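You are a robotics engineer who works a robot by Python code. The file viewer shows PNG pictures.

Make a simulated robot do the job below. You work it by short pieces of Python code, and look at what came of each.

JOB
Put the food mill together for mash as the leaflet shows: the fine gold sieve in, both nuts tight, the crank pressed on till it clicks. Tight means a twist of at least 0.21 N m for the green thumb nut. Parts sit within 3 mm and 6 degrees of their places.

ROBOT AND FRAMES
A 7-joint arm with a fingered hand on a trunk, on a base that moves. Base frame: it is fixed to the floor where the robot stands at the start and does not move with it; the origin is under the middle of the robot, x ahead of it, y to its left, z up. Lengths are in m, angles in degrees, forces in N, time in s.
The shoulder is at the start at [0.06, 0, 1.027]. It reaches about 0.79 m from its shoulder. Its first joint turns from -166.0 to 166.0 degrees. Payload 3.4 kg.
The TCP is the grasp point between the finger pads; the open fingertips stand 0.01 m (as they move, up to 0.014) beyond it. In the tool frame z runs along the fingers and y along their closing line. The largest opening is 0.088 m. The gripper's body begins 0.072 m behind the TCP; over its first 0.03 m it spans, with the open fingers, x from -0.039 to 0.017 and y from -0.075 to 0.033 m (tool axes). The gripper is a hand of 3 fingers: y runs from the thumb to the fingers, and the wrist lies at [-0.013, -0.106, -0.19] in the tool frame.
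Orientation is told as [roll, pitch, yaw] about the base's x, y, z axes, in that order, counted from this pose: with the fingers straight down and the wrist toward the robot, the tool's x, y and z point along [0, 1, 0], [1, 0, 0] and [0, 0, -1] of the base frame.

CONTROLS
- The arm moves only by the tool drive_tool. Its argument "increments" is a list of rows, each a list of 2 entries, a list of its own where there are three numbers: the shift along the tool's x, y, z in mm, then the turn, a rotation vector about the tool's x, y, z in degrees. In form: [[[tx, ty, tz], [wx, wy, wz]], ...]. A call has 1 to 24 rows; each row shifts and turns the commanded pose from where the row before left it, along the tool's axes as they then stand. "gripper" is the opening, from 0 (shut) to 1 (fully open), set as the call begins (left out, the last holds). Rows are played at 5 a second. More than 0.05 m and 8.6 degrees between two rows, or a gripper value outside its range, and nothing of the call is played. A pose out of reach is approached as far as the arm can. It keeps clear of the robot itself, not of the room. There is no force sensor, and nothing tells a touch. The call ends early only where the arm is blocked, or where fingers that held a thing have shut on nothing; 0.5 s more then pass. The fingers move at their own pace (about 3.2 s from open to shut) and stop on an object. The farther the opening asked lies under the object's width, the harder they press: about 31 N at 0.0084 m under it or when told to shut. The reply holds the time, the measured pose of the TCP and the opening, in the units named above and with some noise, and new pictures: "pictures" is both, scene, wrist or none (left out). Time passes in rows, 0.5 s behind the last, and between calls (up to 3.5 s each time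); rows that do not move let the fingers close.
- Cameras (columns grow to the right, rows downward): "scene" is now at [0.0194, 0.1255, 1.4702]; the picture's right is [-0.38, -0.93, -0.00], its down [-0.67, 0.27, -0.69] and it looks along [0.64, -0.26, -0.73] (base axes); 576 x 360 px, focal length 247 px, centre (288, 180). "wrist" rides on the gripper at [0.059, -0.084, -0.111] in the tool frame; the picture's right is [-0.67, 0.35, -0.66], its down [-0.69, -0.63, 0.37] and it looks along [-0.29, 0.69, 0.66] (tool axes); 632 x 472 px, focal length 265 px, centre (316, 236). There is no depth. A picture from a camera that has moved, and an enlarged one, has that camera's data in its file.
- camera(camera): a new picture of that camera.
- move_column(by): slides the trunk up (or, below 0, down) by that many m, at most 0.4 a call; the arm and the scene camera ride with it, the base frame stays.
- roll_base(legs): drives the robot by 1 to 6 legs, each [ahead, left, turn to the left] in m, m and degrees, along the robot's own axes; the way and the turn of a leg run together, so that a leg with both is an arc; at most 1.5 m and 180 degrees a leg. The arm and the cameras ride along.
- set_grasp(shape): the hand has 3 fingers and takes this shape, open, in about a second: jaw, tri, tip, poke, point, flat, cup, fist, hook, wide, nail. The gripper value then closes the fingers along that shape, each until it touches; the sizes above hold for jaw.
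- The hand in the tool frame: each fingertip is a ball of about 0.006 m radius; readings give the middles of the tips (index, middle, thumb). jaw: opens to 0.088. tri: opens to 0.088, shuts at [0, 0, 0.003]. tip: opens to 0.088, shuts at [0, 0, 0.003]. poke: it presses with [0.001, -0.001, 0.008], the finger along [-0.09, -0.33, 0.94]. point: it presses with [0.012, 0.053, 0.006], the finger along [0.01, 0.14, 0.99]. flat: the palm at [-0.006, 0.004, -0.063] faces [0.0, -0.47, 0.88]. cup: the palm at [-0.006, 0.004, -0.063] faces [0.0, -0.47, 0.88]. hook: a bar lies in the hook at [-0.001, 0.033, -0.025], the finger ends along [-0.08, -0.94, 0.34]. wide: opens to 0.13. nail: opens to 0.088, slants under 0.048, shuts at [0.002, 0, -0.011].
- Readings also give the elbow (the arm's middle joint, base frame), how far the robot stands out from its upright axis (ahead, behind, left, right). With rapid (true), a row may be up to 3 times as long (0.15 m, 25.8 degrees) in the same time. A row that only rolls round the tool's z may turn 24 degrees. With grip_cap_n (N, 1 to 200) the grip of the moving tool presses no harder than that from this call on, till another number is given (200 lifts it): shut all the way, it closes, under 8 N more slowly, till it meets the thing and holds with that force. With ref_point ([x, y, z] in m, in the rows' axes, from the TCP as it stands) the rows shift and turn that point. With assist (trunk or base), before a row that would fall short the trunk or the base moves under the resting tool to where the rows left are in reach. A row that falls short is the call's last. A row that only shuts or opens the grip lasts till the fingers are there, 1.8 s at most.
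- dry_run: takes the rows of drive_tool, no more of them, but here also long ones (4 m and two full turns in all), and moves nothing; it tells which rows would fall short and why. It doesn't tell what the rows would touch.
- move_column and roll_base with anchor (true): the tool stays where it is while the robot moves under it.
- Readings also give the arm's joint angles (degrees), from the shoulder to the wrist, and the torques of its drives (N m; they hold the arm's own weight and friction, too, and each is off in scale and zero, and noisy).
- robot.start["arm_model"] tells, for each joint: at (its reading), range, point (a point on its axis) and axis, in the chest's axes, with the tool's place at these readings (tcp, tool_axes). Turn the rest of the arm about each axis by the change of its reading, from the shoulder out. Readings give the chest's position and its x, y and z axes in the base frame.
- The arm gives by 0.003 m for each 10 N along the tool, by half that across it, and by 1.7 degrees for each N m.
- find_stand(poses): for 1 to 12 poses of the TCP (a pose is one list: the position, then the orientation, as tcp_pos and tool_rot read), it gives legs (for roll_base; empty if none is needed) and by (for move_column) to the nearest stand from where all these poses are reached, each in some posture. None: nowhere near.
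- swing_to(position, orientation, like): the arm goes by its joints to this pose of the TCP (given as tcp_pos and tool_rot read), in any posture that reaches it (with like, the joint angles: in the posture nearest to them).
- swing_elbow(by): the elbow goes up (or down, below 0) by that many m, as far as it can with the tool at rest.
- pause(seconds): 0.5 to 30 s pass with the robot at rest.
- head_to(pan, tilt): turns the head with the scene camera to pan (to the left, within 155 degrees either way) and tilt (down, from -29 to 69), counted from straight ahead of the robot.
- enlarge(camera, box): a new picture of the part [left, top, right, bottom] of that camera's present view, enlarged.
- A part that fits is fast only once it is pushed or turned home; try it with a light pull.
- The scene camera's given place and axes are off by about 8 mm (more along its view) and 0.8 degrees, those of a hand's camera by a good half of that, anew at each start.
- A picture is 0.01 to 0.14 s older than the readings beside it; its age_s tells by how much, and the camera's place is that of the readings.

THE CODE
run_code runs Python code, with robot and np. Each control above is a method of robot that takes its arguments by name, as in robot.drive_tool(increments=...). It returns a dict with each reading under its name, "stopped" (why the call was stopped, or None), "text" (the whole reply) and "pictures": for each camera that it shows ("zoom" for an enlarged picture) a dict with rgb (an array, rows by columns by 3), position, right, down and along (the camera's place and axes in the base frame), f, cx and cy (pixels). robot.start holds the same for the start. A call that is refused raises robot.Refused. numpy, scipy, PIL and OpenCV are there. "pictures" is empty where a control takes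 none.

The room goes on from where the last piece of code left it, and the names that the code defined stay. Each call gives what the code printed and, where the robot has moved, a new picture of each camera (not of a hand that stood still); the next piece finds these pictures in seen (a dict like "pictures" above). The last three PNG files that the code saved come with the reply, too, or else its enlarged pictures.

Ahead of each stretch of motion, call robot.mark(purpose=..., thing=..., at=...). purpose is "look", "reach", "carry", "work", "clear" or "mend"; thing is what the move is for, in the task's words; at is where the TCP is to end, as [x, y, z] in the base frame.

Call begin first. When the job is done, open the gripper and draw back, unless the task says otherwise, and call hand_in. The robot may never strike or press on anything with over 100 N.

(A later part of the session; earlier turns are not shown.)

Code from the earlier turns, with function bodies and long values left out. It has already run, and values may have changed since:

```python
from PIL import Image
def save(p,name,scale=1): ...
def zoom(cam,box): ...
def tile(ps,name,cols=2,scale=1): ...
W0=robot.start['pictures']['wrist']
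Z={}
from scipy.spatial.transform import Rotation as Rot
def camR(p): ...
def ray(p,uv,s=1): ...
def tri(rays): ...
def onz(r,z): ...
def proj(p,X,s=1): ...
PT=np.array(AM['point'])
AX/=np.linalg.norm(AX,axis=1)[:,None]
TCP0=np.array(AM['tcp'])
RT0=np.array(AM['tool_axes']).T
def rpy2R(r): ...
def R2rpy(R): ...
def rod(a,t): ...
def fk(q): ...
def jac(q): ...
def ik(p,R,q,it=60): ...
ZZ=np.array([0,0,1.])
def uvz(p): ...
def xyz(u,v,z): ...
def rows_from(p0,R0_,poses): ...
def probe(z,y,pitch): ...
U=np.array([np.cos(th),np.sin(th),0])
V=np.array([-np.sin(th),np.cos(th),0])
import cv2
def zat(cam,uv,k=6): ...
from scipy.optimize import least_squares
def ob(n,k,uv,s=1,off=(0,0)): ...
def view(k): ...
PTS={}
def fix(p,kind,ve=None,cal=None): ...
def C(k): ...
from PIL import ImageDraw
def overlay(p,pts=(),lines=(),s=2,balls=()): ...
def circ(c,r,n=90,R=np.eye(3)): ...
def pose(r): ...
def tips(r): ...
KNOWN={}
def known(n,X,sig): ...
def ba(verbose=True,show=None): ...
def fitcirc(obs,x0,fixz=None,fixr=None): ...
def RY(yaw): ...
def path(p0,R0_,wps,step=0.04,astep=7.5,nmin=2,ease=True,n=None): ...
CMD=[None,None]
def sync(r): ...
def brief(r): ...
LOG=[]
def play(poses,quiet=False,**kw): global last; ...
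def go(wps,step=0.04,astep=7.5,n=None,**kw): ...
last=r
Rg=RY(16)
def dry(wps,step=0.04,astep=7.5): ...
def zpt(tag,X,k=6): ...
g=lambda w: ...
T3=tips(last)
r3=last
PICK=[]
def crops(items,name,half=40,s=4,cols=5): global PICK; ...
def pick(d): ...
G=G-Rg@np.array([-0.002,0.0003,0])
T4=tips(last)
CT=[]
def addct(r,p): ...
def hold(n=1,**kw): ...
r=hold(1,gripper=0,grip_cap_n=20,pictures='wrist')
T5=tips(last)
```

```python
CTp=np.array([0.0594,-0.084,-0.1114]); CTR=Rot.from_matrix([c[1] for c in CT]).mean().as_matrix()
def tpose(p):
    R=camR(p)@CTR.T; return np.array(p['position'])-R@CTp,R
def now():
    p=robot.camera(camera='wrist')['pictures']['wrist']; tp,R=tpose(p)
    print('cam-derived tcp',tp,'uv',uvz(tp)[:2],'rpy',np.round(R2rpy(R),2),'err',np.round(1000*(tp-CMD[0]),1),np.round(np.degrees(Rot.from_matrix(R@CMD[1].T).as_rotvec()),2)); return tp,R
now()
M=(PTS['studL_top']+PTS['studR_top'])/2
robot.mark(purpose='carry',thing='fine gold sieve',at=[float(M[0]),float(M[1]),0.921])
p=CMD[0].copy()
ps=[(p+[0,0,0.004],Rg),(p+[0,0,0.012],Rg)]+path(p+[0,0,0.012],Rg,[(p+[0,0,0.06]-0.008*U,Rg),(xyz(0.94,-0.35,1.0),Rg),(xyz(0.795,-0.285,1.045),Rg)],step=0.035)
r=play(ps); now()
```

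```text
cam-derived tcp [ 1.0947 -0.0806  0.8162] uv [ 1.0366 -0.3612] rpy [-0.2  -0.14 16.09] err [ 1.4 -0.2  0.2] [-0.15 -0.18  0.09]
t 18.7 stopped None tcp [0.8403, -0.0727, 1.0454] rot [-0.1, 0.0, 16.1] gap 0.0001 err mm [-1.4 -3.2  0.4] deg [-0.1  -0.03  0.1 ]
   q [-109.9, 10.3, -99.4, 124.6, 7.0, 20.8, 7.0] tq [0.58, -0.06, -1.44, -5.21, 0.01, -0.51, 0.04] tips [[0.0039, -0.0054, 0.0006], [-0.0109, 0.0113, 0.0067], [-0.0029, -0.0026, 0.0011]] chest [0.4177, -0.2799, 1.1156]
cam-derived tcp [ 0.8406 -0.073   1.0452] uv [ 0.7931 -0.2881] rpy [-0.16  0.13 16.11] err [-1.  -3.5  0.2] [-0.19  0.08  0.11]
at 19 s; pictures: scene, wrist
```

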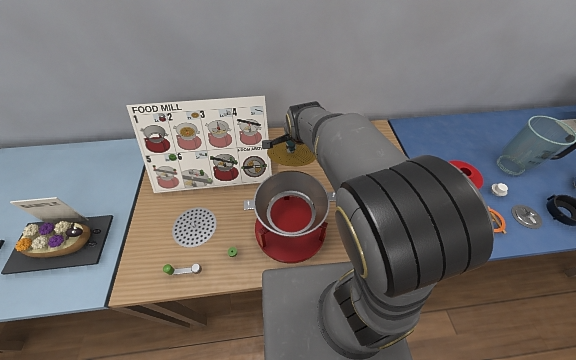

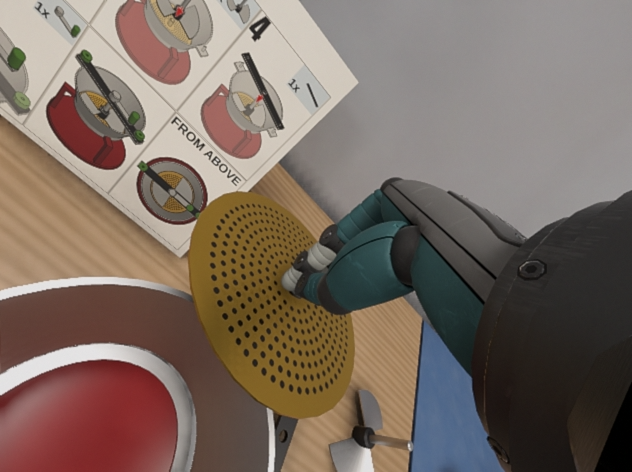

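```python
Z['w6_full']=seen['wrist']; Z['w6_d']=zoom('wrist',[110,180,444,430]); Z['w6_f']=zat('wrist',(310,275),5); Z['s6_d']=zat('scene',(292,150))
def goldmask(p):
    h=cv2.cvtColor(np.asarray(p['rgb']).astype(np.uint8),cv2.COLOR_RGB2HSV).astype(int)
    return ((h[...,0]>17)&(h[...,0]<27)&(h[...,1]>150)).astype(np.uint8)
def fitdisc(p,x0,rr=0.0701):
    m=goldmask(p); m=cv2.morphologyEx(m,cv2.MORPH_OPEN,np.ones((3,3)))
    cs,_=cv2.findContours(m,cv2.RETR_EXTERNAL,cv2.CHAIN_APPROX_NONE); c=max(cs,key=cv2.contourArea); hull=cv2.convexHull(c)
    pts=np.array([q for q in c[:,0] if abs(cv2.pointPolygonTest(hull,(float(q[0]),float(q[1])),True))<1.2])[::3]+0.5
    D=np.array([ray(p,q)[1] for q in pts]);o=np.array(p['position'])
    def res(x):
        n=np.array([x[3],x[4],1]);n/=np.linalg.norm(n); t=((x[:3]-o)@n)/(D@n); return np.linalg.norm(o+D*t[:,None]-x[:3],axis=1)-rr
    s=least_squares(res,x0,loss='soft_l1',f_scale=0.0003,x_scale=[1e-3]*3+[1e-2]*2); n=np.array([s.x[3],s.x[4],1]);n/=np.linalg.norm(n)
    return s.x[:3],n,np.sqrt((s.fun**2).mean())
tp,R=tpose(Z['w6_d'])
c,n,e=fitdisc(C('w6_d'),[*(tp-[0,0,0.014]),0,0]); print(c,n,np.degrees(np.arccos(n[2])),e,'tool',R.T@(c-tp),R.T@n)
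c4,n4,e4=fitdisc(C('w4_full'),[1.094,-0.082,0.802,0,0]);print(c4,n4,e4)
c4,n4,e4=fitdisc(C('w5_full'),[1.094,-0.082,0.802,0,0]);print(c4,n4,e4)
tile([overlay(C('w6_d'),pts=[c,c+0.02*n],s=1),overlay(C('w6_f'),pts=[c,c+0.02*n],s=1),overlay(C('s6_d'),pts=[c],s=1)],'a.png',2,1.3)
```

```text
[ 0.8435 -0.0771  1.0295] [0.3109 0.0061 0.9504] 18.11897663203456 0.00022544279902193722 tool [-0.0047  0.0017  0.0157] [-0.0831  0.2982 -0.9509]
[ 1.0944 -0.0814  0.801 ] [-0.0069  0.0001  1.    ] 0.0002612166933676907
[ 1.0964 -0.0819  0.8014] [-0.0055  0.      1.    ] 0.00022772269263899003
at 19 s; pictures: a.png
```

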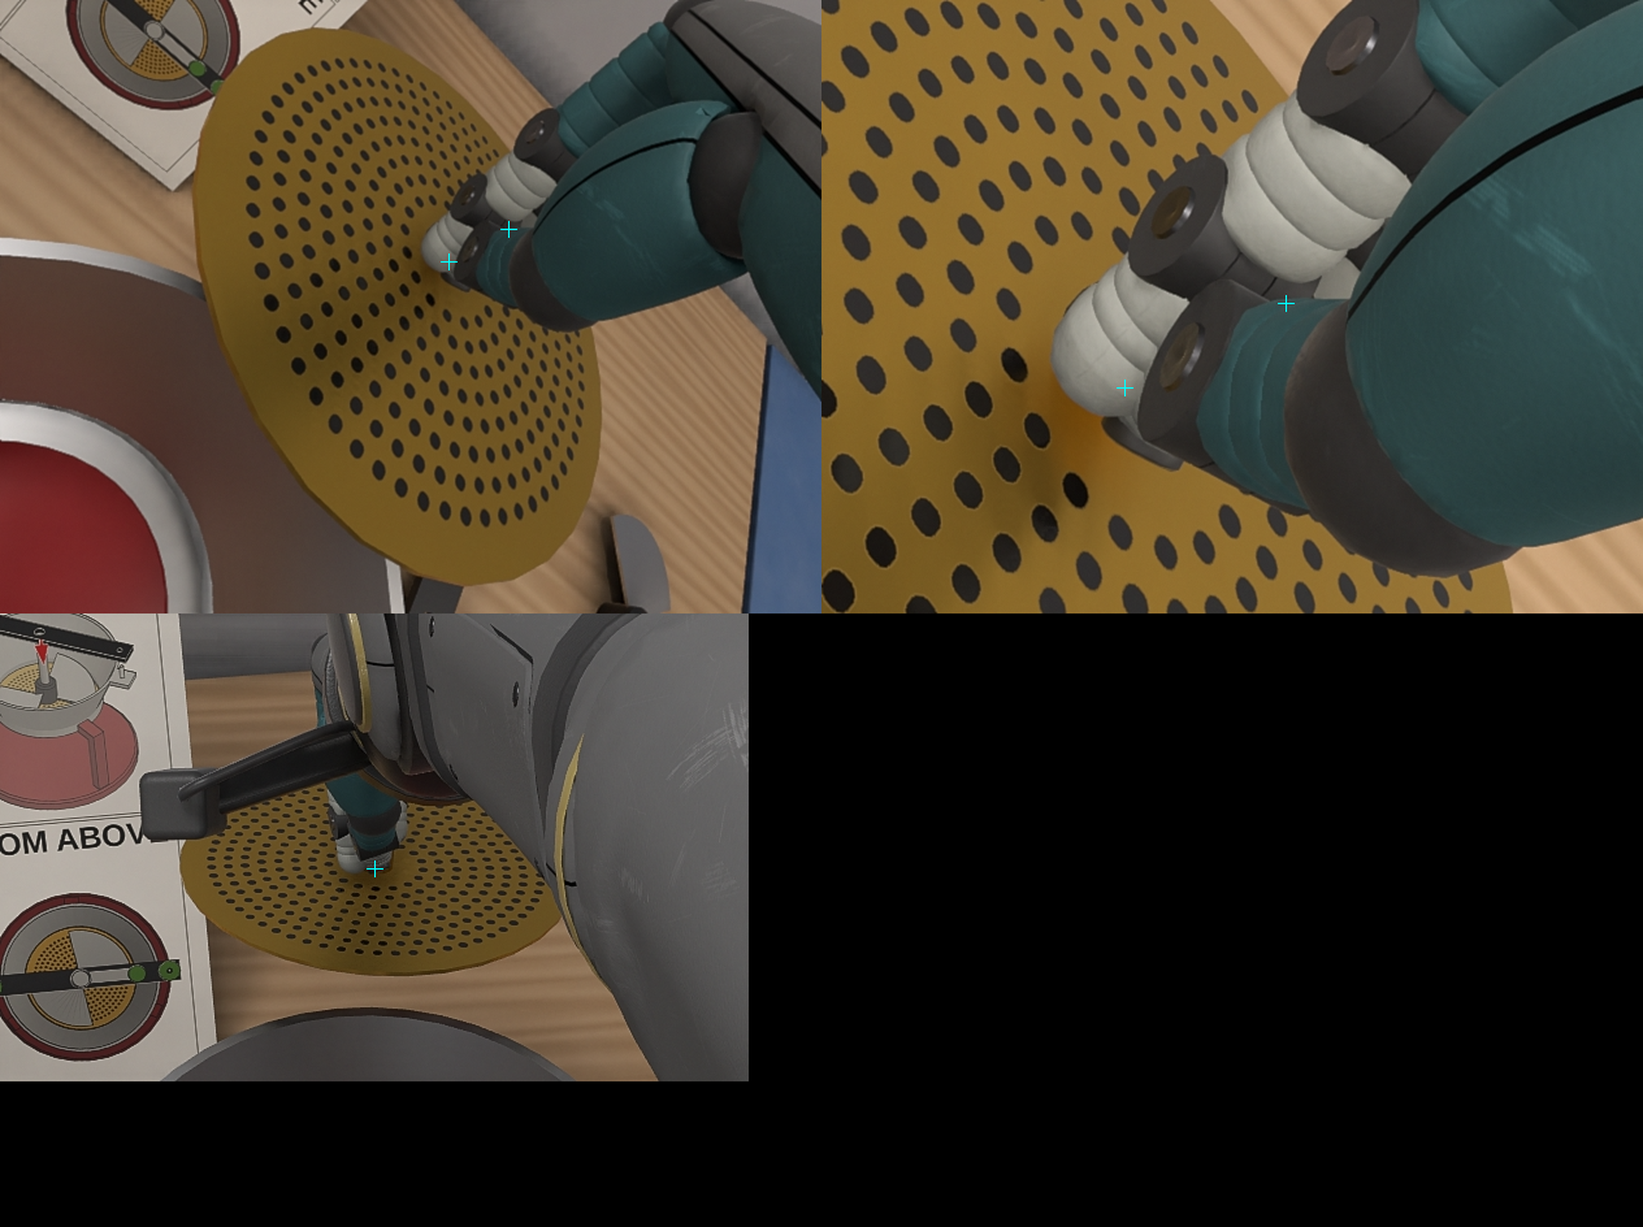

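```python
r=robot.roll_base(legs=[[-0.11,-0.015,0]]); print(r['text']); last=r; sync(r); print(uvz(r['chest position']))
tp,R=now(); CMD[0],CMD[1]=tp.copy(),R.copy()
Z['w7_full']=robot.camera(camera='wrist')['pictures']['wrist']; Z['w7_d']=zoom('wrist',[110,180,444,430])
c,n,e=fitdisc(C('w7_d'),[*(tp-[0,0,0.014]),0.3,0]); print(c,n,np.degrees(np.arccos(n[2])),e,'tool',R.T@(c-tp),R.T@n)
zpt('w7_sl',PTS['studL_top']);zpt('s7_sl',PTS['studL_top']);zpt('s7_left',(PTS['hub']+PTS['nut1'])/2+0.03*V)
crops([('studL_top','w7_sl'),('studL_top','s7_sl'),('nut1','s7_left'),('hub','s7_left')],'a.png',half=60,s=3)
```

```text
time: 20.2
tcp_pos: [0.739, -0.1178, 1.0459]
tool_rot: [-0.1, -0.1, 16.0]
finger_gap: 0.0001
shape: jaw
fingertips: [[0.0039, -0.0054, 0.0006], [-0.0109, 0.0113, 0.0067], [-0.0036, -0.0037, 0.0019]]
joint angles: [-110.0, 10.4, -99.4, 124.5, 7.1, 21.0, 6.9]
joint torques: [-0.04, 0.02, -1.95, -4.75, 0.09, -0.52, 0.06]
elbow: [0.3811, -0.2569, 1.3762]
trunk travel left (down, up): [-0.589, 0.001]
robot x, y, heading: [0.3177, -0.327, 14.9]
stands out: [0.503, 0.277, 0.267, 0.271]
chest position: [0.3148, -0.3238, 1.115]
chest axes: [[0.966, 0.2587, 0.0007], [-0.2587, 0.966, -0.0007], [-0.0009, 0.0005, 1.0]]
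head pan, tilt: [-6.0, 55.0]
[ 0.2203 -0.3942  1.115 ]
cam-derived tcp [ 0.7394 -0.1182  1.0451] uv [ 0.6836 -0.3056] rpy [-0.21  0.03 16.09] err [ 0.4 -0.4 -0.8] [-0.15  0.09  0.09]
[ 0.7425 -0.1225  1.0291] [0.287  0.0146 0.9578] 16.69931224092613 0.00019705750893474262 tool [-0.0049  0.0018  0.016 ] [-0.0691  0.2793 -0.9577]
at 20 s; pictures: scene, wrist, a.png
```

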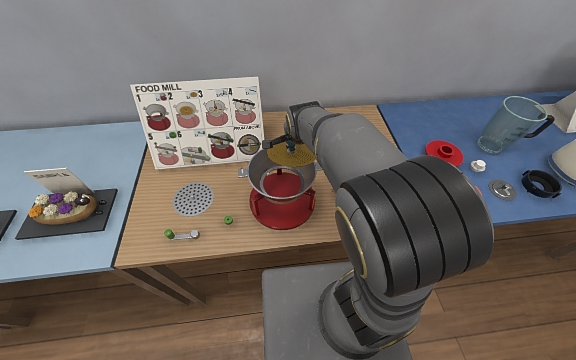

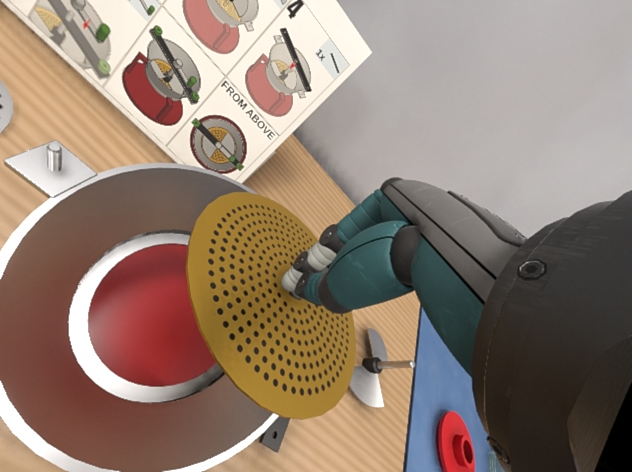

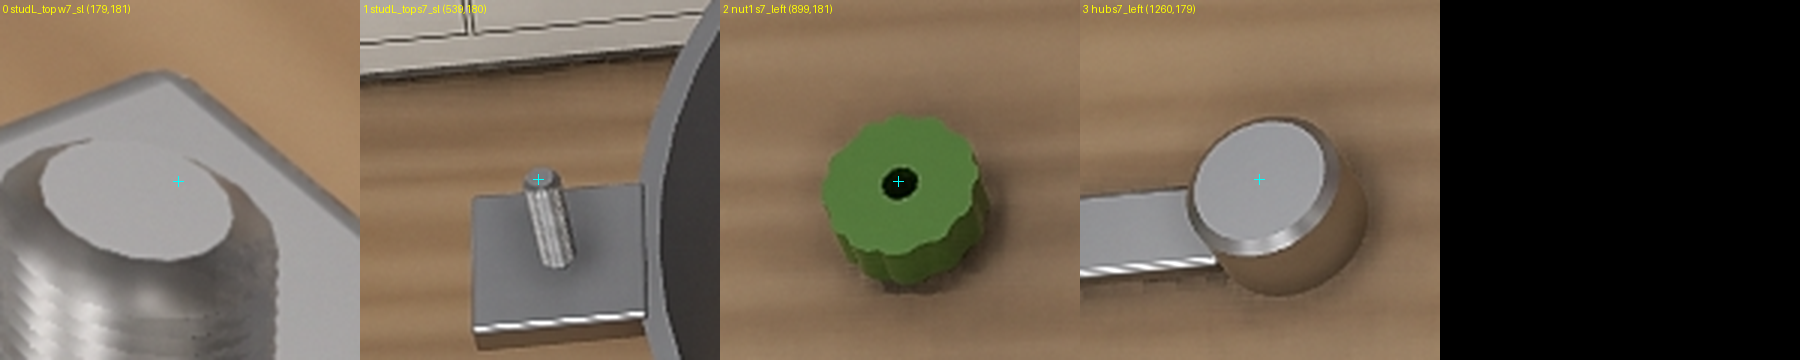

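```python
pick({0:(137,200),1:(541,178),2:(900,183),3:(1259,181)})
ba(show=['stud','pad_top','bar'])
M=(PTS['studL_top']+PTS['studR_top'])/2; print(M)
ct,nt=R.T@(c-tp),R.T@n
def level(R,nt,frac=1.0):
    n=R@nt; ax=np.cross(n,ZZ); a=np.arcsin(np.linalg.norm(ax)); 
    return R if a<1e-9 else Rot.from_rotvec(ax/np.linalg.norm(ax)*a*frac).as_matrix()@R
Rl=level(R,nt,0.9); print(R2rpy(Rl))
def at(z,R): return np.array([M[0],M[1],z])-R@ct
wp=[(at(1.012,Rl),level(R,nt,0.7)),(at(0.945,Rl),Rl)]
if dry(wp+[(at(0.907,Rl),Rl)]):
    go(wp,step=0.02,astep=5); tp,R=now()
    Z['w8_full']=robot.camera(camera='wrist')['pictures']['wrist']; Z['w8_d']=zoom('wrist',[110,180,444,430])
    c,n,e=fitdisc(C('w8_d'),[*(tp-[0,0,0.014]),0.0,0]); print(c,n,np.degrees(np.arccos(n[2])),e,'tool',R.T@(c-tp),R.T@n)
    zpt('w8_sl',PTS['studL_top']);crops([('studL_top','w8_sl')],'a.png',half=100,s=2,cols=1)
    save(zat('scene',(280,175),4),'b.png',1.5)
```

```text
bar_far     [ 0.9732 -0.2333  0.8158] uv [ 0.8796 -0.4772] sd [1.2 0.8 1.4] 
bar_mid     [ 0.8643 -0.2668  0.8158] uv [ 0.7658 -0.4814] sd [1.1 0.8 1.4] 
bar_near    [ 0.7554 -0.3005  0.8158] uv [ 0.6519 -0.4857] sd [1.  0.8 1.4] 
pad_top     [ 0.9628 -0.3928  0.899 ] uv [ 0.8283 -0.6286] sd [1.4 0.9 1.6] 
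studL_base  [0.6903 0.0136 0.9758] uv [ 0.6703 -0.1655] sd [0.9 0.7 1.1] 
studL_top   [0.6903 0.0136 0.9948] uv [ 0.6703 -0.1655] sd [0.9 0.7 1.1] 
studR_base  [ 0.7548 -0.2053  0.9758] uv [ 0.676  -0.3936] sd [0.9 0.7 1.1] 
studR_top   [ 0.7549 -0.2052  0.9949] uv [ 0.6761 -0.3936] sd [0.9 0.7 1.1] 
cal [ 4.9 13.1 -7.8] [ 0.8   0.16 -0.6 ] sd [1.3 1.  1.3] [0.06 0.09 0.08]
cal [ 5.   3.2 -6.5] [-0.39 -0.24 -0.35] sd [0.6 0.6 1.3] [0.08 0.07 0.08]
cost 27.2 rms mm 0.33 worst [('pad_d', 's_right', 1.0), ('studL_top', 'w_mill', 0.8), ('pad_c', 's1_pad', 0.8), ('studR_base', 's_mill', 0.7)]
ve {}
[ 0.7226 -0.0958  0.9948]
[ -3.7177 -14.5931  16.5381]
7 every row is in reach
t 22.3 stopped None tcp [0.7141, -0.0886, 0.9583] rot [-3.6, -14.3, 16.2] gap 0.0001 err mm [-1.4  3.1 -1.4] deg [ 0.03  0.31 -0.31]
   q [-95.9, 28.0, -71.3, 139.6, 16.8, -13.0, 17.6] tq [0.27, -4.88, -3.17, -3.48, 0.02, -0.64, 0.07] tips [[0.0046, -0.0078, 0.0], [-0.01, 0.0111, 0.0065], [-0.0039, -0.0039, 0.0017]] chest [0.3151, -0.3234, 1.115]
cam-derived tcp [ 0.7146 -0.0887  0.9578] uv [ 0.6673 -0.2706] rpy [ -3.69 -14.18  16.37] err [-0.9  3.1 -1.9] [-0.09  0.41 -0.16]
[ 0.7215 -0.0928  0.9429] [0.0429 0.0063 0.9991] 2.4859242083197715 0.00019429325948403564 tool [-0.0049  0.0017  0.0161] [-0.0678  0.2863 -0.9557]
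at 22 s; pictures: scene, wrist, a.png, b.png
```

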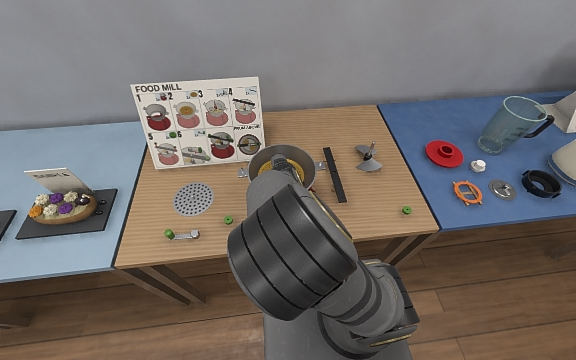

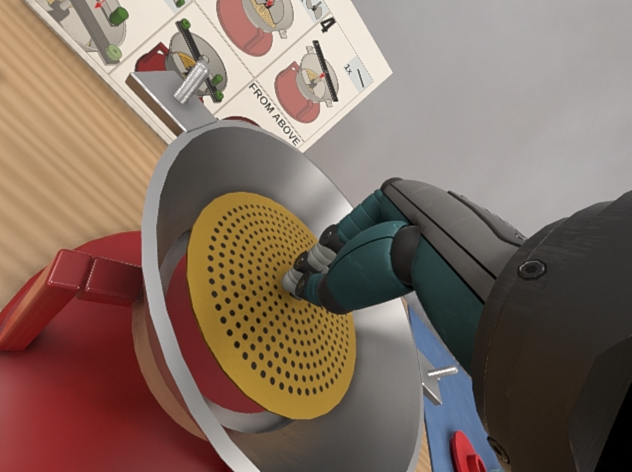

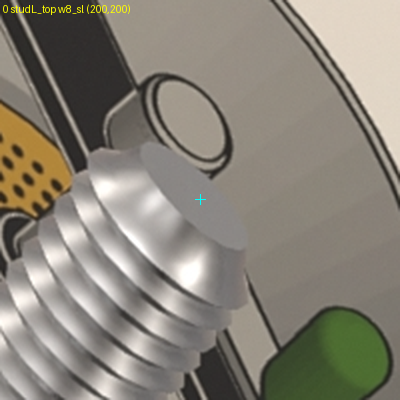

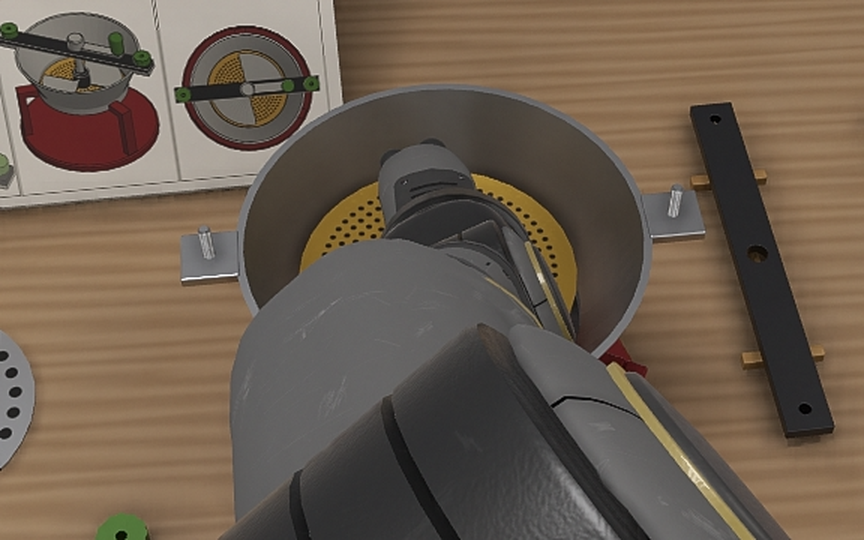

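```python
pick({0:(193,196)})
zpt('w8_sr',PTS['studR_top']);zpt('s8_mill',M-[0,0,0.02]);zpt('s8_pad',PTS['pad_top']-[0,0,0.05]);zpt('s8_bar',PTS['bar_mid'],5)
crops([('studR_top','w8_sr'),('studL_top','s8_mill'),('studR_top','s8_mill'),('pad_top','s8_pad'),('bar_far','s8_bar'),('bar_near','s8_bar')],'a.png',cols=3)
pw=C('w8_full')
def totool(p):
    tp,R=tpose(Z['w8_full']); q=dict(p); q['position']=R.T@(p['position']-tp)
    for k in('right','down','along'): q[k]=R.T@p[k]
    return q
WT=totool(pw)
a7=RT0.T@AX[6]; p7=RT0.T@(PT[6]-TCP0); print(a7,p7)
rs=[ray(WT,uv) for uv in [(472,370),(482,435),(497,470),(482,305),(500,272),(527,240)]]
for t in (0,0.01,0.02,0.03,0.04):
    cc=p7+t*a7; rr=[np.linalg.norm(o+d*((cc-o)@a7)/(d@a7)-cc) for o,d in rs]; low=cc+np.mean(rr[:3])*np.array([0,-0.8,0.6])
    w=at(0.908,Rl)+Rl@low
    print(t,np.array(rr),low,'radius',np.linalg.norm(w[:2]-M[:2]).round(4),'z',w[2].round(4))
```

```text
[0.     0.6018 0.7986] [-0.0127 -0.0638 -0.134 ]
0 [0.0715 0.071  0.0705 0.0717 0.0716 0.0714] [-0.0127 -0.1206 -0.0914] radius 0.1455 z 0.9813
0.01 [0.0574 0.0549 0.0527 0.0584 0.058  0.0568] [-0.0127 -0.1018 -0.093 ] radius 0.1277 z 0.9876
0.02 [0.0438 0.0405 0.0379 0.0452 0.0445 0.0428] [-0.0127 -0.0843 -0.0935] radius 0.111 z 0.9925
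0.03 [0.0309 0.0301 0.0309 0.0319 0.0312 0.0302] [-0.0127 -0.0703 -0.0916] radius 0.0969 z 0.9942
0.04 [0.0204 0.0285 0.0365 0.0186 0.0189 0.0215] [-0.0127 -0.0625 -0.0849] radius 0.0877 z 0.9897
at 22 s; pictures: a.png
```

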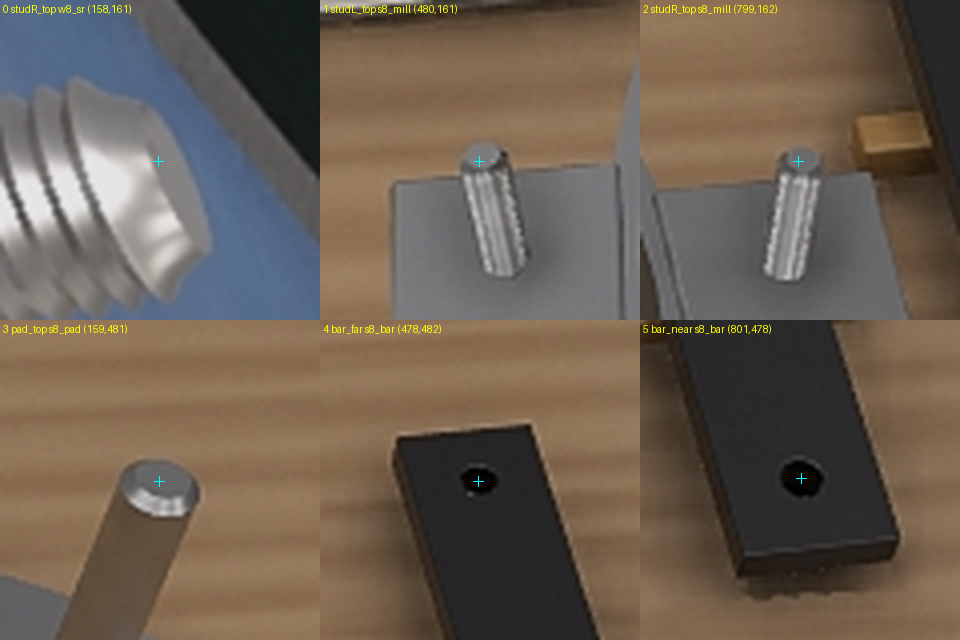

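```python
pick({0:(175,180),1:(483,157),2:(801,159),3:(160,477),4:(479,480),5:(802,478)})
ba(show=['stud','pad_top','bar'])
M=(PTS['studL_top']+PTS['studR_top'])/2; print(M)
def rebase():
    tp,R=now(); CMD[0],CMD[1]=tp.copy(),R.copy(); return tp,R
tp,R=rebase()
c,n,e=fitdisc(C('w8_d'),[*(tp-[0,0,0.014]),0.0,0]); ct,nt=R.T@(c-tp),R.T@n
Rl=level(R,nt,0.85)
play([(at(0.936,Rl),Rl),(at(0.926,Rl),Rl),(at(0.918,Rl),Rl),(at(0.913,Rl),Rl),(at(0.910,Rl),Rl),(at(0.908,Rl),Rl)]); tp,R=now()
Z['w9_full']=robot.camera(camera='wrist')['pictures']['wrist']; Z['w9_d']=zoom('wrist',[110,180,444,430])
Image.fromarray(overlay(C('w9_d'),lines=[circ([*M[:2],0.9047],0.0705),circ([*M[:2],0.9147],0.0705)],s=2)).save('a.png')
```

```text
bar_far     [ 0.9733 -0.2332  0.8156] uv [ 0.8798 -0.4771] sd [1.  0.7 1.1] 
bar_mid     [ 0.8645 -0.2668  0.8156] uv [ 0.766  -0.4814] sd [1.  0.7 1.1] 
bar_near    [ 0.7556 -0.3004  0.8156] uv [ 0.6521 -0.4858] sd [0.9 0.7 1.1] 
pad_top     [ 0.9628 -0.3927  0.899 ] uv [ 0.8284 -0.6285] sd [1.3 0.8 1.4] 
studL_base  [0.6905 0.0134 0.9757] uv [ 0.6705 -0.1657] sd [0.8 0.7 0.9] 
studL_top   [0.6905 0.0135 0.9947] uv [ 0.6705 -0.1657] sd [0.8 0.7 0.8] 
studR_base  [ 0.755  -0.2053  0.9757] uv [ 0.6761 -0.3938] sd [0.8 0.6 0.9] 
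studR_top   [ 0.7551 -0.2053  0.9948] uv [ 0.6762 -0.3938] sd [0.8 0.6 0.8] 
cal [ 5.3 13.1 -7.4] [ 0.8   0.14 -0.6 ] sd [1.2 0.9 1.2] [0.06 0.08 0.07]
cal [ 5.   3.4 -5.9] [-0.36 -0.26 -0.35] sd [0.6 0.6 1.1] [0.07 0.06 0.07]
cost 28.4 rms mm 0.32 worst [('pad_d', 's_right', 1.0), ('studL_top', 'w_mill', 0.9), ('pad_c', 's1_pad', 0.8), ('studR_base', 's_mill', 0.7)]
ve {'w2': ([0.1, 0.1, -0.5], [-0.0, 0.01, -0.02])}
[ 0.7228 -0.0959  0.9947]
cam-derived tcp [ 0.7146 -0.0887  0.9578] uv [ 0.6673 -0.2706] rpy [ -3.69 -14.18  16.37] err [-0.9  3.1 -1.9] [-0.09  0.41 -0.16]
t 24.6 stopped None tcp [0.7149, -0.0916, 0.926] rot [-4.1, -16.6, 16.5] gap 0.0001 err mm [0.3 0.3 3.1] deg [ 0.02 -0.34  0.02]
   q [-86.2, 33.8, -59.5, 140.8, 16.6, -22.8, 22.8] tq [1.73, -4.71, -4.17, -1.63, 0.24, -0.36, 0.01] tips [[0.0046, -0.0078, 0.0], [-0.0088, 0.0105, 0.0069], [-0.0041, -0.0055, 0.0019]] chest [0.3155, -0.3232, 1.1148]
cam-derived tcp [ 0.7159 -0.0925  0.9247] uv [ 0.6676 -0.2746] rpy [ -3.99 -16.62  16.58] err [ 1.3 -0.6  1.8] [ 0.13 -0.34  0.14]
at 25 s; pictures: scene, wrist, a.png
```

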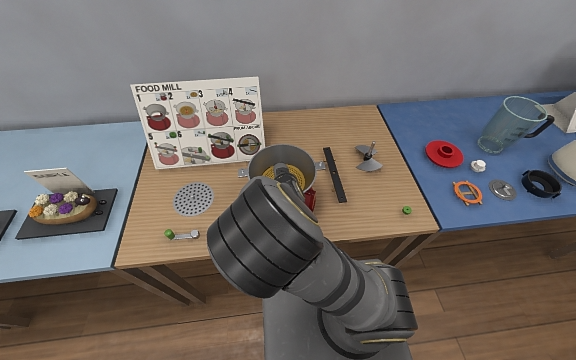

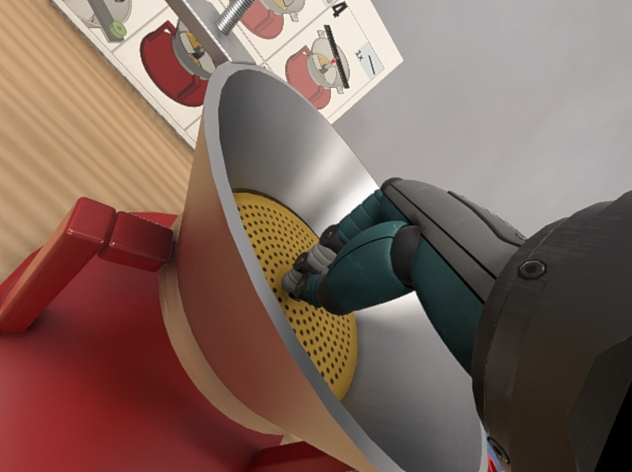

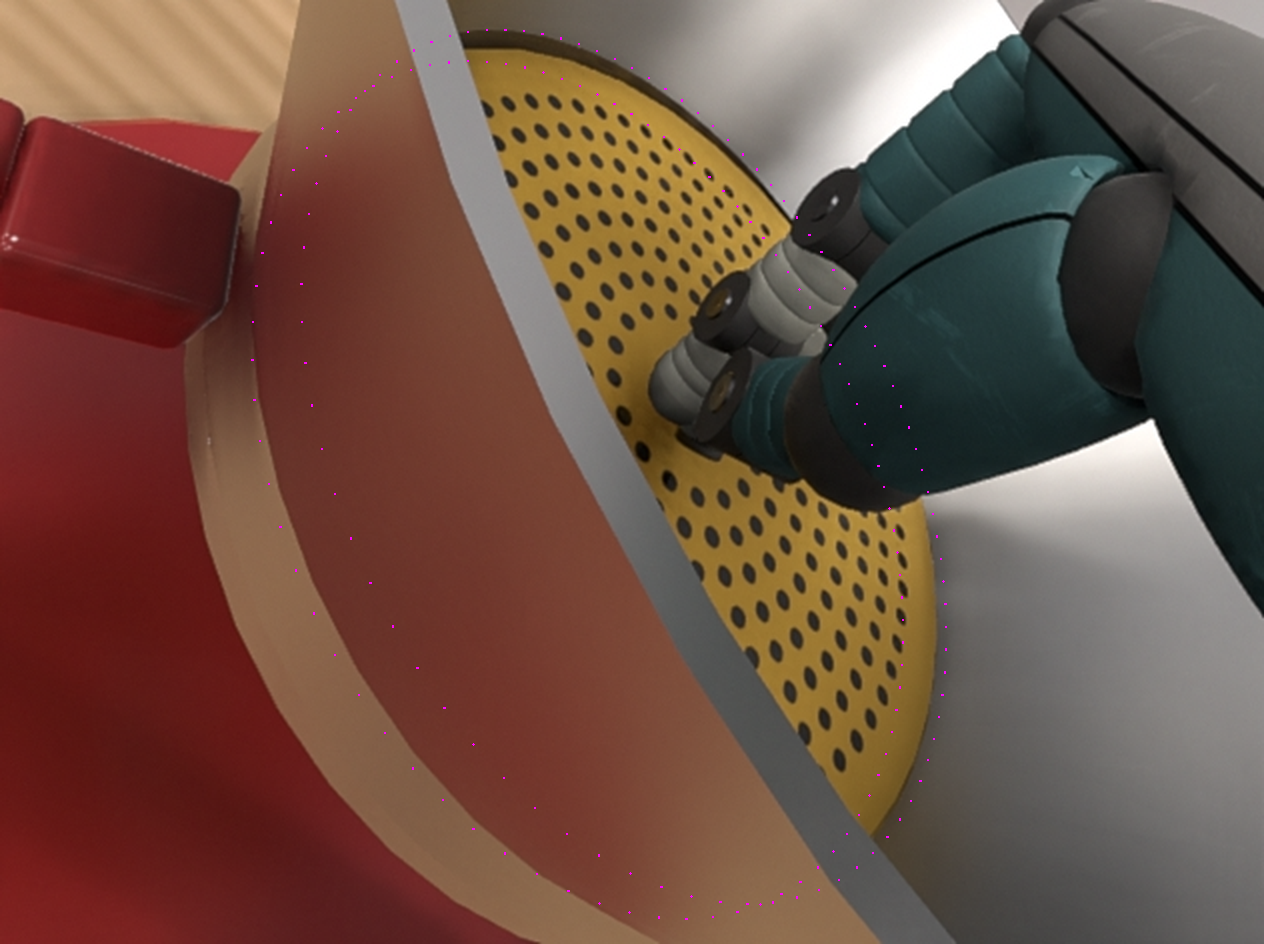

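```python
from scipy import ndimage as ndi
from scipy.spatial import cKDTree
def holes(p,amin=8,amax=400):
    m=goldmask(p).astype(bool); gry=np.asarray(p['rgb'])[...,0].astype(float)
    bg=ndi.median_filter(gry,21); dark=gry<0.62*bg
    lab,k=ndi.label(dark); out=[]
    for i,sl in enumerate(ndi.find_objects(lab)):
        a=(lab[sl]==i+1).sum()
        if not amin<=a<=amax: continue
        s2=tuple(slice(max(0,s.start-4),s.stop+4) for s in sl); b=lab[s2]==i+1
        ring=ndi.binary_dilation(b,iterations=3)&~ndi.binary_dilation(b,iterations=2)
        if m[s2][ring].mean()<0.85: continue
        y,x=ndi.center_of_mass(b); out.append((x+s2[1].start+.5,y+s2[0].start+.5))
    return np.array(out)
p8=C('w8_d'); tp8,R8=tpose(Z['w8_d']); H8=holes(p8)
X8=np.array([o+d*((c+0.001*n-o)@n)/(d@n) for o,d in (ray(p8,h) for h in H8)]); Xt=(X8-c)@R8
def fitholes(k,c0,Rr):
    p=C(k);H=holes(p);x=np.zeros(6)
    def pr(x): return proj(p,c0+x[:3]+Rot.from_rotvec(x[3:]).apply(Xt@Rr.T))
    for it in range(5):
        d,i=cKDTree(pr(x)).query(H); ok=d<5
        s=least_squares(lambda x:(pr(x)[i[ok]]-H[ok]).ravel(),x,loss='soft_l1',x_scale=1e-3);x=s.x
    return c0+x[:3],Rot.from_rotvec(x[3:]).apply(Rr@nt),ok.sum(),len(H),np.sqrt((s.fun**2).mean())
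print(fitholes('w9_d',tp+R@ct,R))
def wrench(r,r0):
    J=jac(np.radians(r['joint angles']))[0]; A=np.array(r['chest axes']).T
    return A@np.linalg.lstsq(J[:3].T,-(np.array(r['joint torques'])-np.array(r0['joint torques'])),rcond=None)[0]
print(wrench(LOG[-1][2],LOG[-2][2]))
tile([zat('wrist',(270,205)),zat('wrist',(345,360)),zat('scene',(282,172))],'a.png',2,1.2)
```

```text
(array([ 0.7236, -0.0968,  0.91  ]), array([-0.0077,  0.0036,  1.    ]), np.int64(101), 121, np.float64(1.7351718717725642))
[ 2.189   4.7891 -2.7871]
at 25 s; pictures: a.png
```

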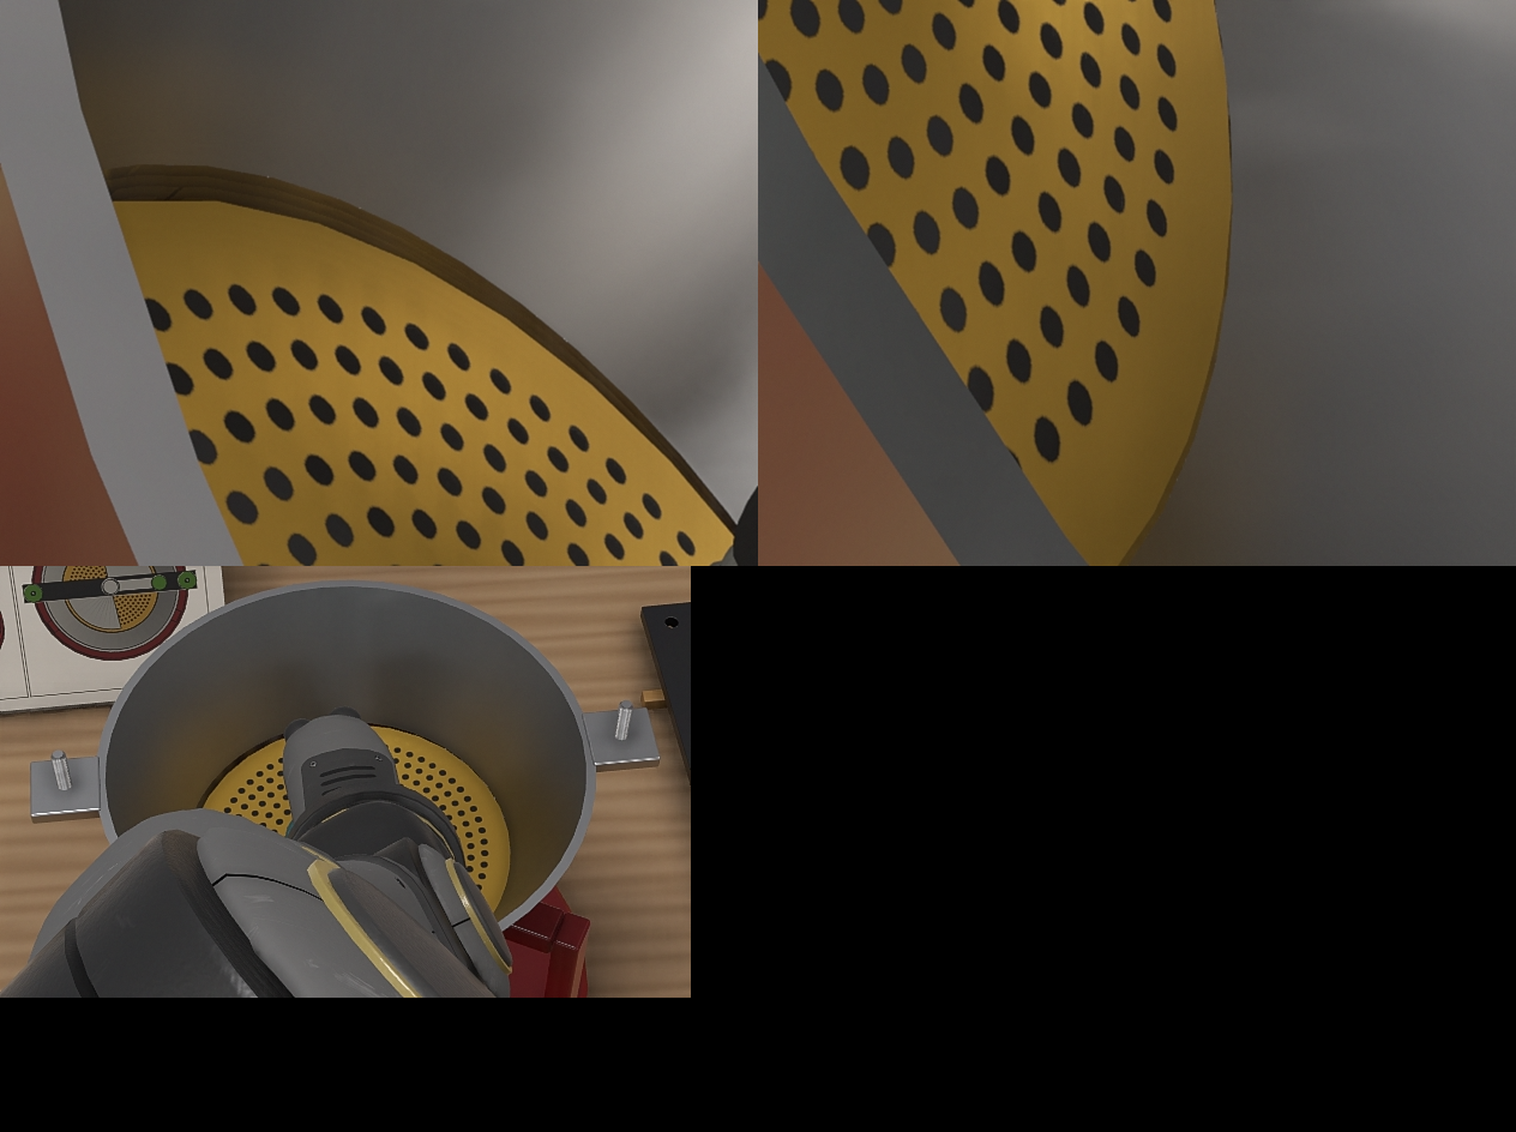

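```python
def fitholes(k,c0,Rr,tries=60):
    p=C(k);H=holes(p);best=None;rng=np.random.default_rng(0)
    def pr(x): return proj(p,c0+x[:3]+Rot.from_rotvec(x[3:]).apply(Xt@Rr.T))
    for t in range(tries):
        x=rng.normal(size=6)*np.r_[[0.0007]*3,0.02,0.02,0.04]
        for it in range(4):
            d,i=cKDTree(pr(x)).query(H); ok=d<6
            x=least_squares(lambda x:(pr(x)[i[ok]]-H[ok]).ravel(),x,loss='soft_l1',x_scale=1e-3,max_nfev=8).x
        d,i=cKDTree(pr(x)).query(H); sc=np.minimum(d,3).mean()
        if best is None or sc<best[0]: best=(sc,x)
        if sc<0.4: break
    x=best[1]
    return c0+x[:3],Rot.from_rotvec(x[3:]).apply(Rr@nt),best[0],np.degrees(x[5])
print(fitholes('w9_d',tp+R@ct,R))
Z['w9_a']=zat('wrist',(270,205));Z['w9_b']=zat('wrist',(345,360))
print('lip',fitcirc([('w9_a',1.2,(0,0),[(160,164),(360,208),(570,338),(730,508)]),('w9_b',1.2,(758,0),[(1233,200),(1190,450)]),('s1_mill',2,(0,0),[(313,510),(848,500),(585,278)]),('w1_mill',2,(0,0),[(20,369),(582,700)])],[*M[:2],0.9,0.07]))
Image.fromarray(overlay(C('w7_full'),lines=[circ([*M[:2],0.9047],0.0607),circ([*M[:2],0.9047],0.0707),circ([*M[:2],0.9135],0.0707)],s=5)[1050:2100,250:1300]).save('a.png')
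```

```text
(array([ 0.7234, -0.0962,  0.9096]), array([-0.0226,  0.0219,  0.9995]), np.float64(0.32008976736581635), np.float64(5.652174102902631))
lip (array([ 0.724 , -0.0954,  0.9133,  0.0703]), np.float64(0.93))
at 25 s; pictures: a.png
```

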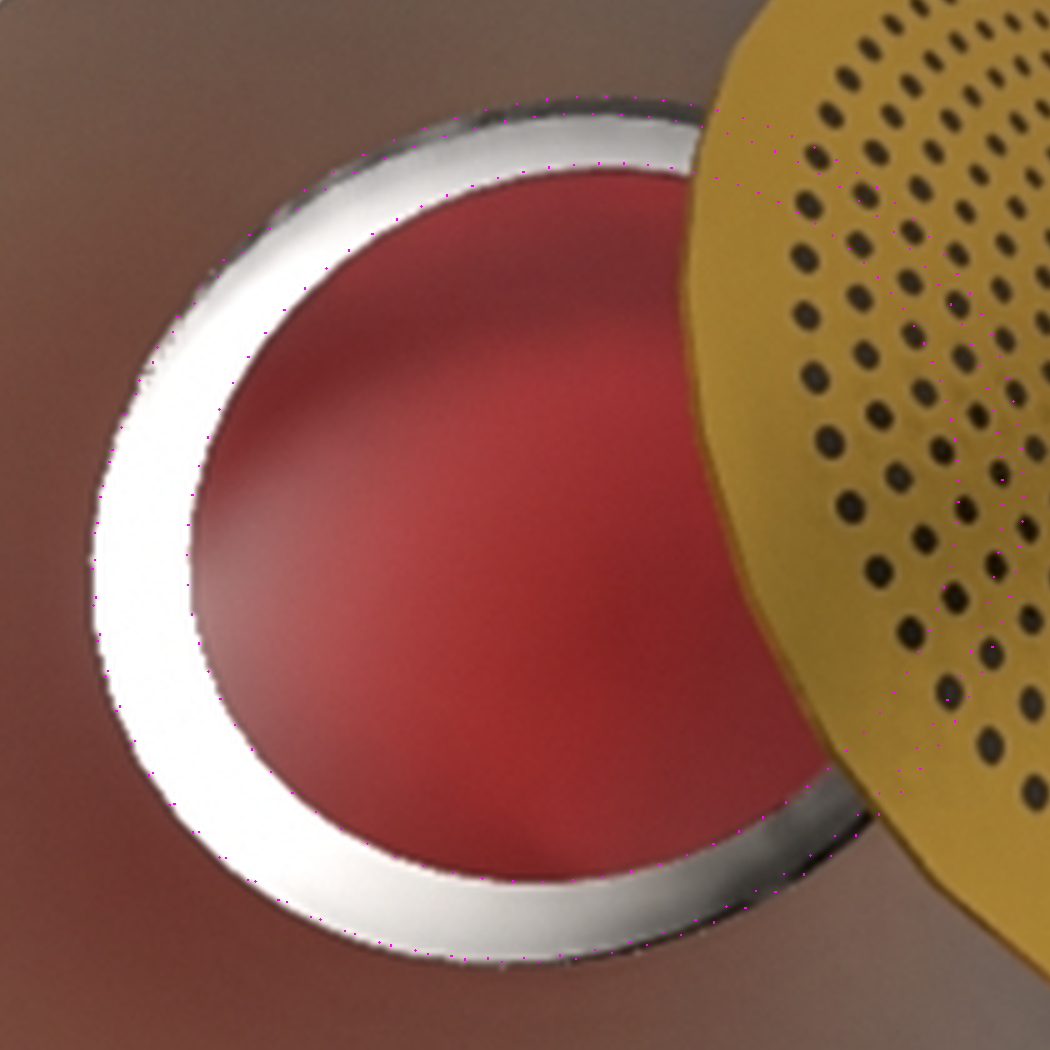

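```python
p=CMD[0].copy()
play([(p+[-0.0006,0.0008,-0.0005],CMD[1]),(p+[-0.0008,0.001,-0.0018],CMD[1]),(p+[-0.0008,0.001,-0.003],CMD[1])]); tp,R=now()
Z['w10_d']=zoom('wrist',[110,180,444,430])
print(fitholes('w10_d',tp+R@ct,Rot.from_euler('z',5,degrees=True).as_matrix()@R))
tile([zat('wrist',(270,205)),zat('wrist',(345,360))],'a.png',2,1)
```

```text
t 25.9 stopped None tcp [0.7153, -0.0928, 0.9221] rot [-3.9, -16.6, 16.3] gap 0.0001 err mm [ 1.5 -1.9  2.2] deg [ 0.21 -0.29 -0.12]
   q [-85.5, 34.6, -58.5, 140.6, 16.8, -23.2, 23.4] tq [0.29, -5.38, -3.24, -1.94, 0.17, -0.65, 0.08] tips [[0.0046, -0.0078, 0.0], [-0.0088, 0.0105, 0.0069], [-0.0041, -0.0055, 0.0019]] chest [0.3156, -0.3237, 1.1148]
cam-derived tcp [ 0.7159 -0.0928  0.9217] uv [ 0.6675 -0.275 ] rpy [ -4.03 -16.56  16.39] err [ 2.1 -1.9  1.8] [ 0.08 -0.28 -0.07]
(array([ 0.7232, -0.0967,  0.9065]), array([-0.0297,  0.0038,  0.9996]), np.float64(0.37191554747809774), np.float64(0.9410933793549232))
at 26 s; pictures: scene, wrist, a.png
```

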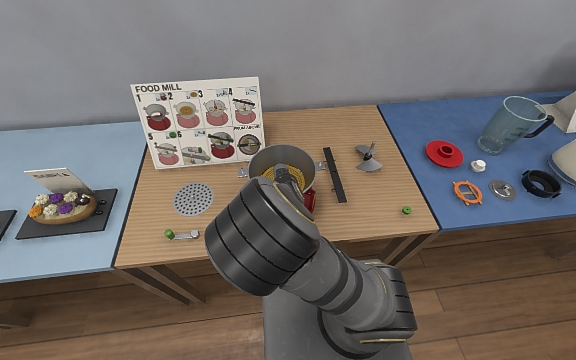

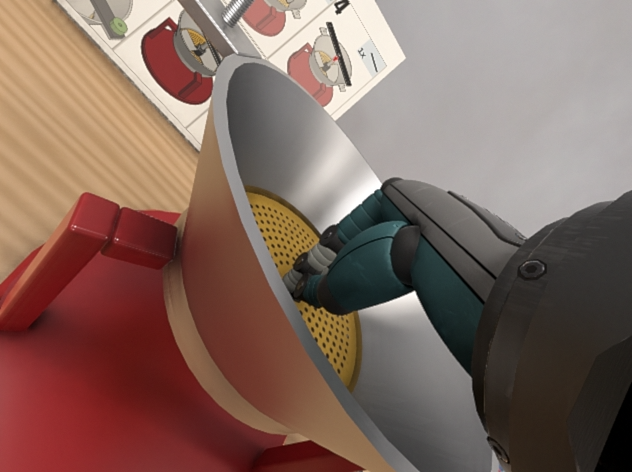

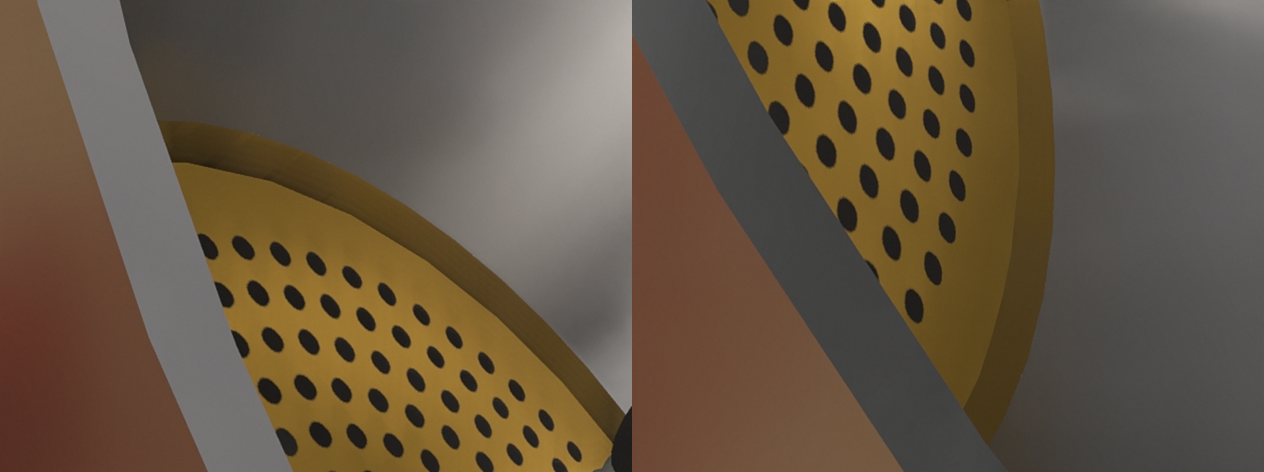

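```python
robot.mark(purpose='clear',thing='fine gold sieve',at=[float(M[0]),float(M[1]),1.03])
tp,R=rebase()
ps=[(tp,R)]*4+[(tp+[0,0,0.001],R),(tp+[0,0,0.004],R)]+path(tp+[0,0,0.004],R,[(tp+[0.002,0,0.035],R),(np.array([M[0]+0.005,M[1]-0.005,1.035]),RY(10))],step=0.03,astep=7)
r=play(ps,gripper=g(0.030),pictures='wrist'); tp,R=now()
Z['w11_full']=r['pictures']['wrist']
PTS['pin']=np.array([M[0],M[1],0.9255]); zpt('w11_pin',PTS['pin']); zpt('w11_sl',PTS['studL_top']);zpt('w11_sr',PTS['studR_top']); zpt('w11_d',PTS['pin']-[0,0,0.02],2.2)
crops([('pin','w11_pin'),('studL_top','w11_sl'),('studR_top','w11_sr')],'a.png',half=70,s=3,cols=3)
Image.fromarray(overlay(C('w11_d'),lines=[circ([*M[:2],0.9062],0.07),circ([*M[:2],0.9133],0.0705)],s=2)).save('b.png')
```

```text
cam-derived tcp [ 0.7159 -0.0928  0.9217] uv [ 0.6675 -0.275 ] rpy [ -4.03 -16.56  16.39] err [ 2.1 -1.9  1.8] [ 0.08 -0.28 -0.07]
t 30.0 stopped None tcp [0.726, -0.1024, 1.0366] rot [-0.1, -0.4, 10.2] gap 0.0301 err mm [-1.8 -1.5  1.6] deg [-0.03 -0.41  0.2 ]
   q [-108.5, 19.7, -95.5, 126.0, 15.4, 21.1, 11.2] tq [0.48, -1.36, -2.39, -4.11, -0.01, -0.53, 0.09] tips [[0.0047, 0.021, 0.0033], [-0.0084, 0.0213, 0.0032], [-0.0006, -0.022, 0.0037]] chest [0.3161, -0.3233, 1.1156]
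cam-derived tcp [ 0.727  -0.1026  1.0361] uv [ 0.6757 -0.2873] rpy [ 0.06 -0.33 10.22] err [-0.8 -1.7  1.1] [ 0.11 -0.32  0.22]
at 30 s; pictures: scene, wrist, a.png, b.png
```

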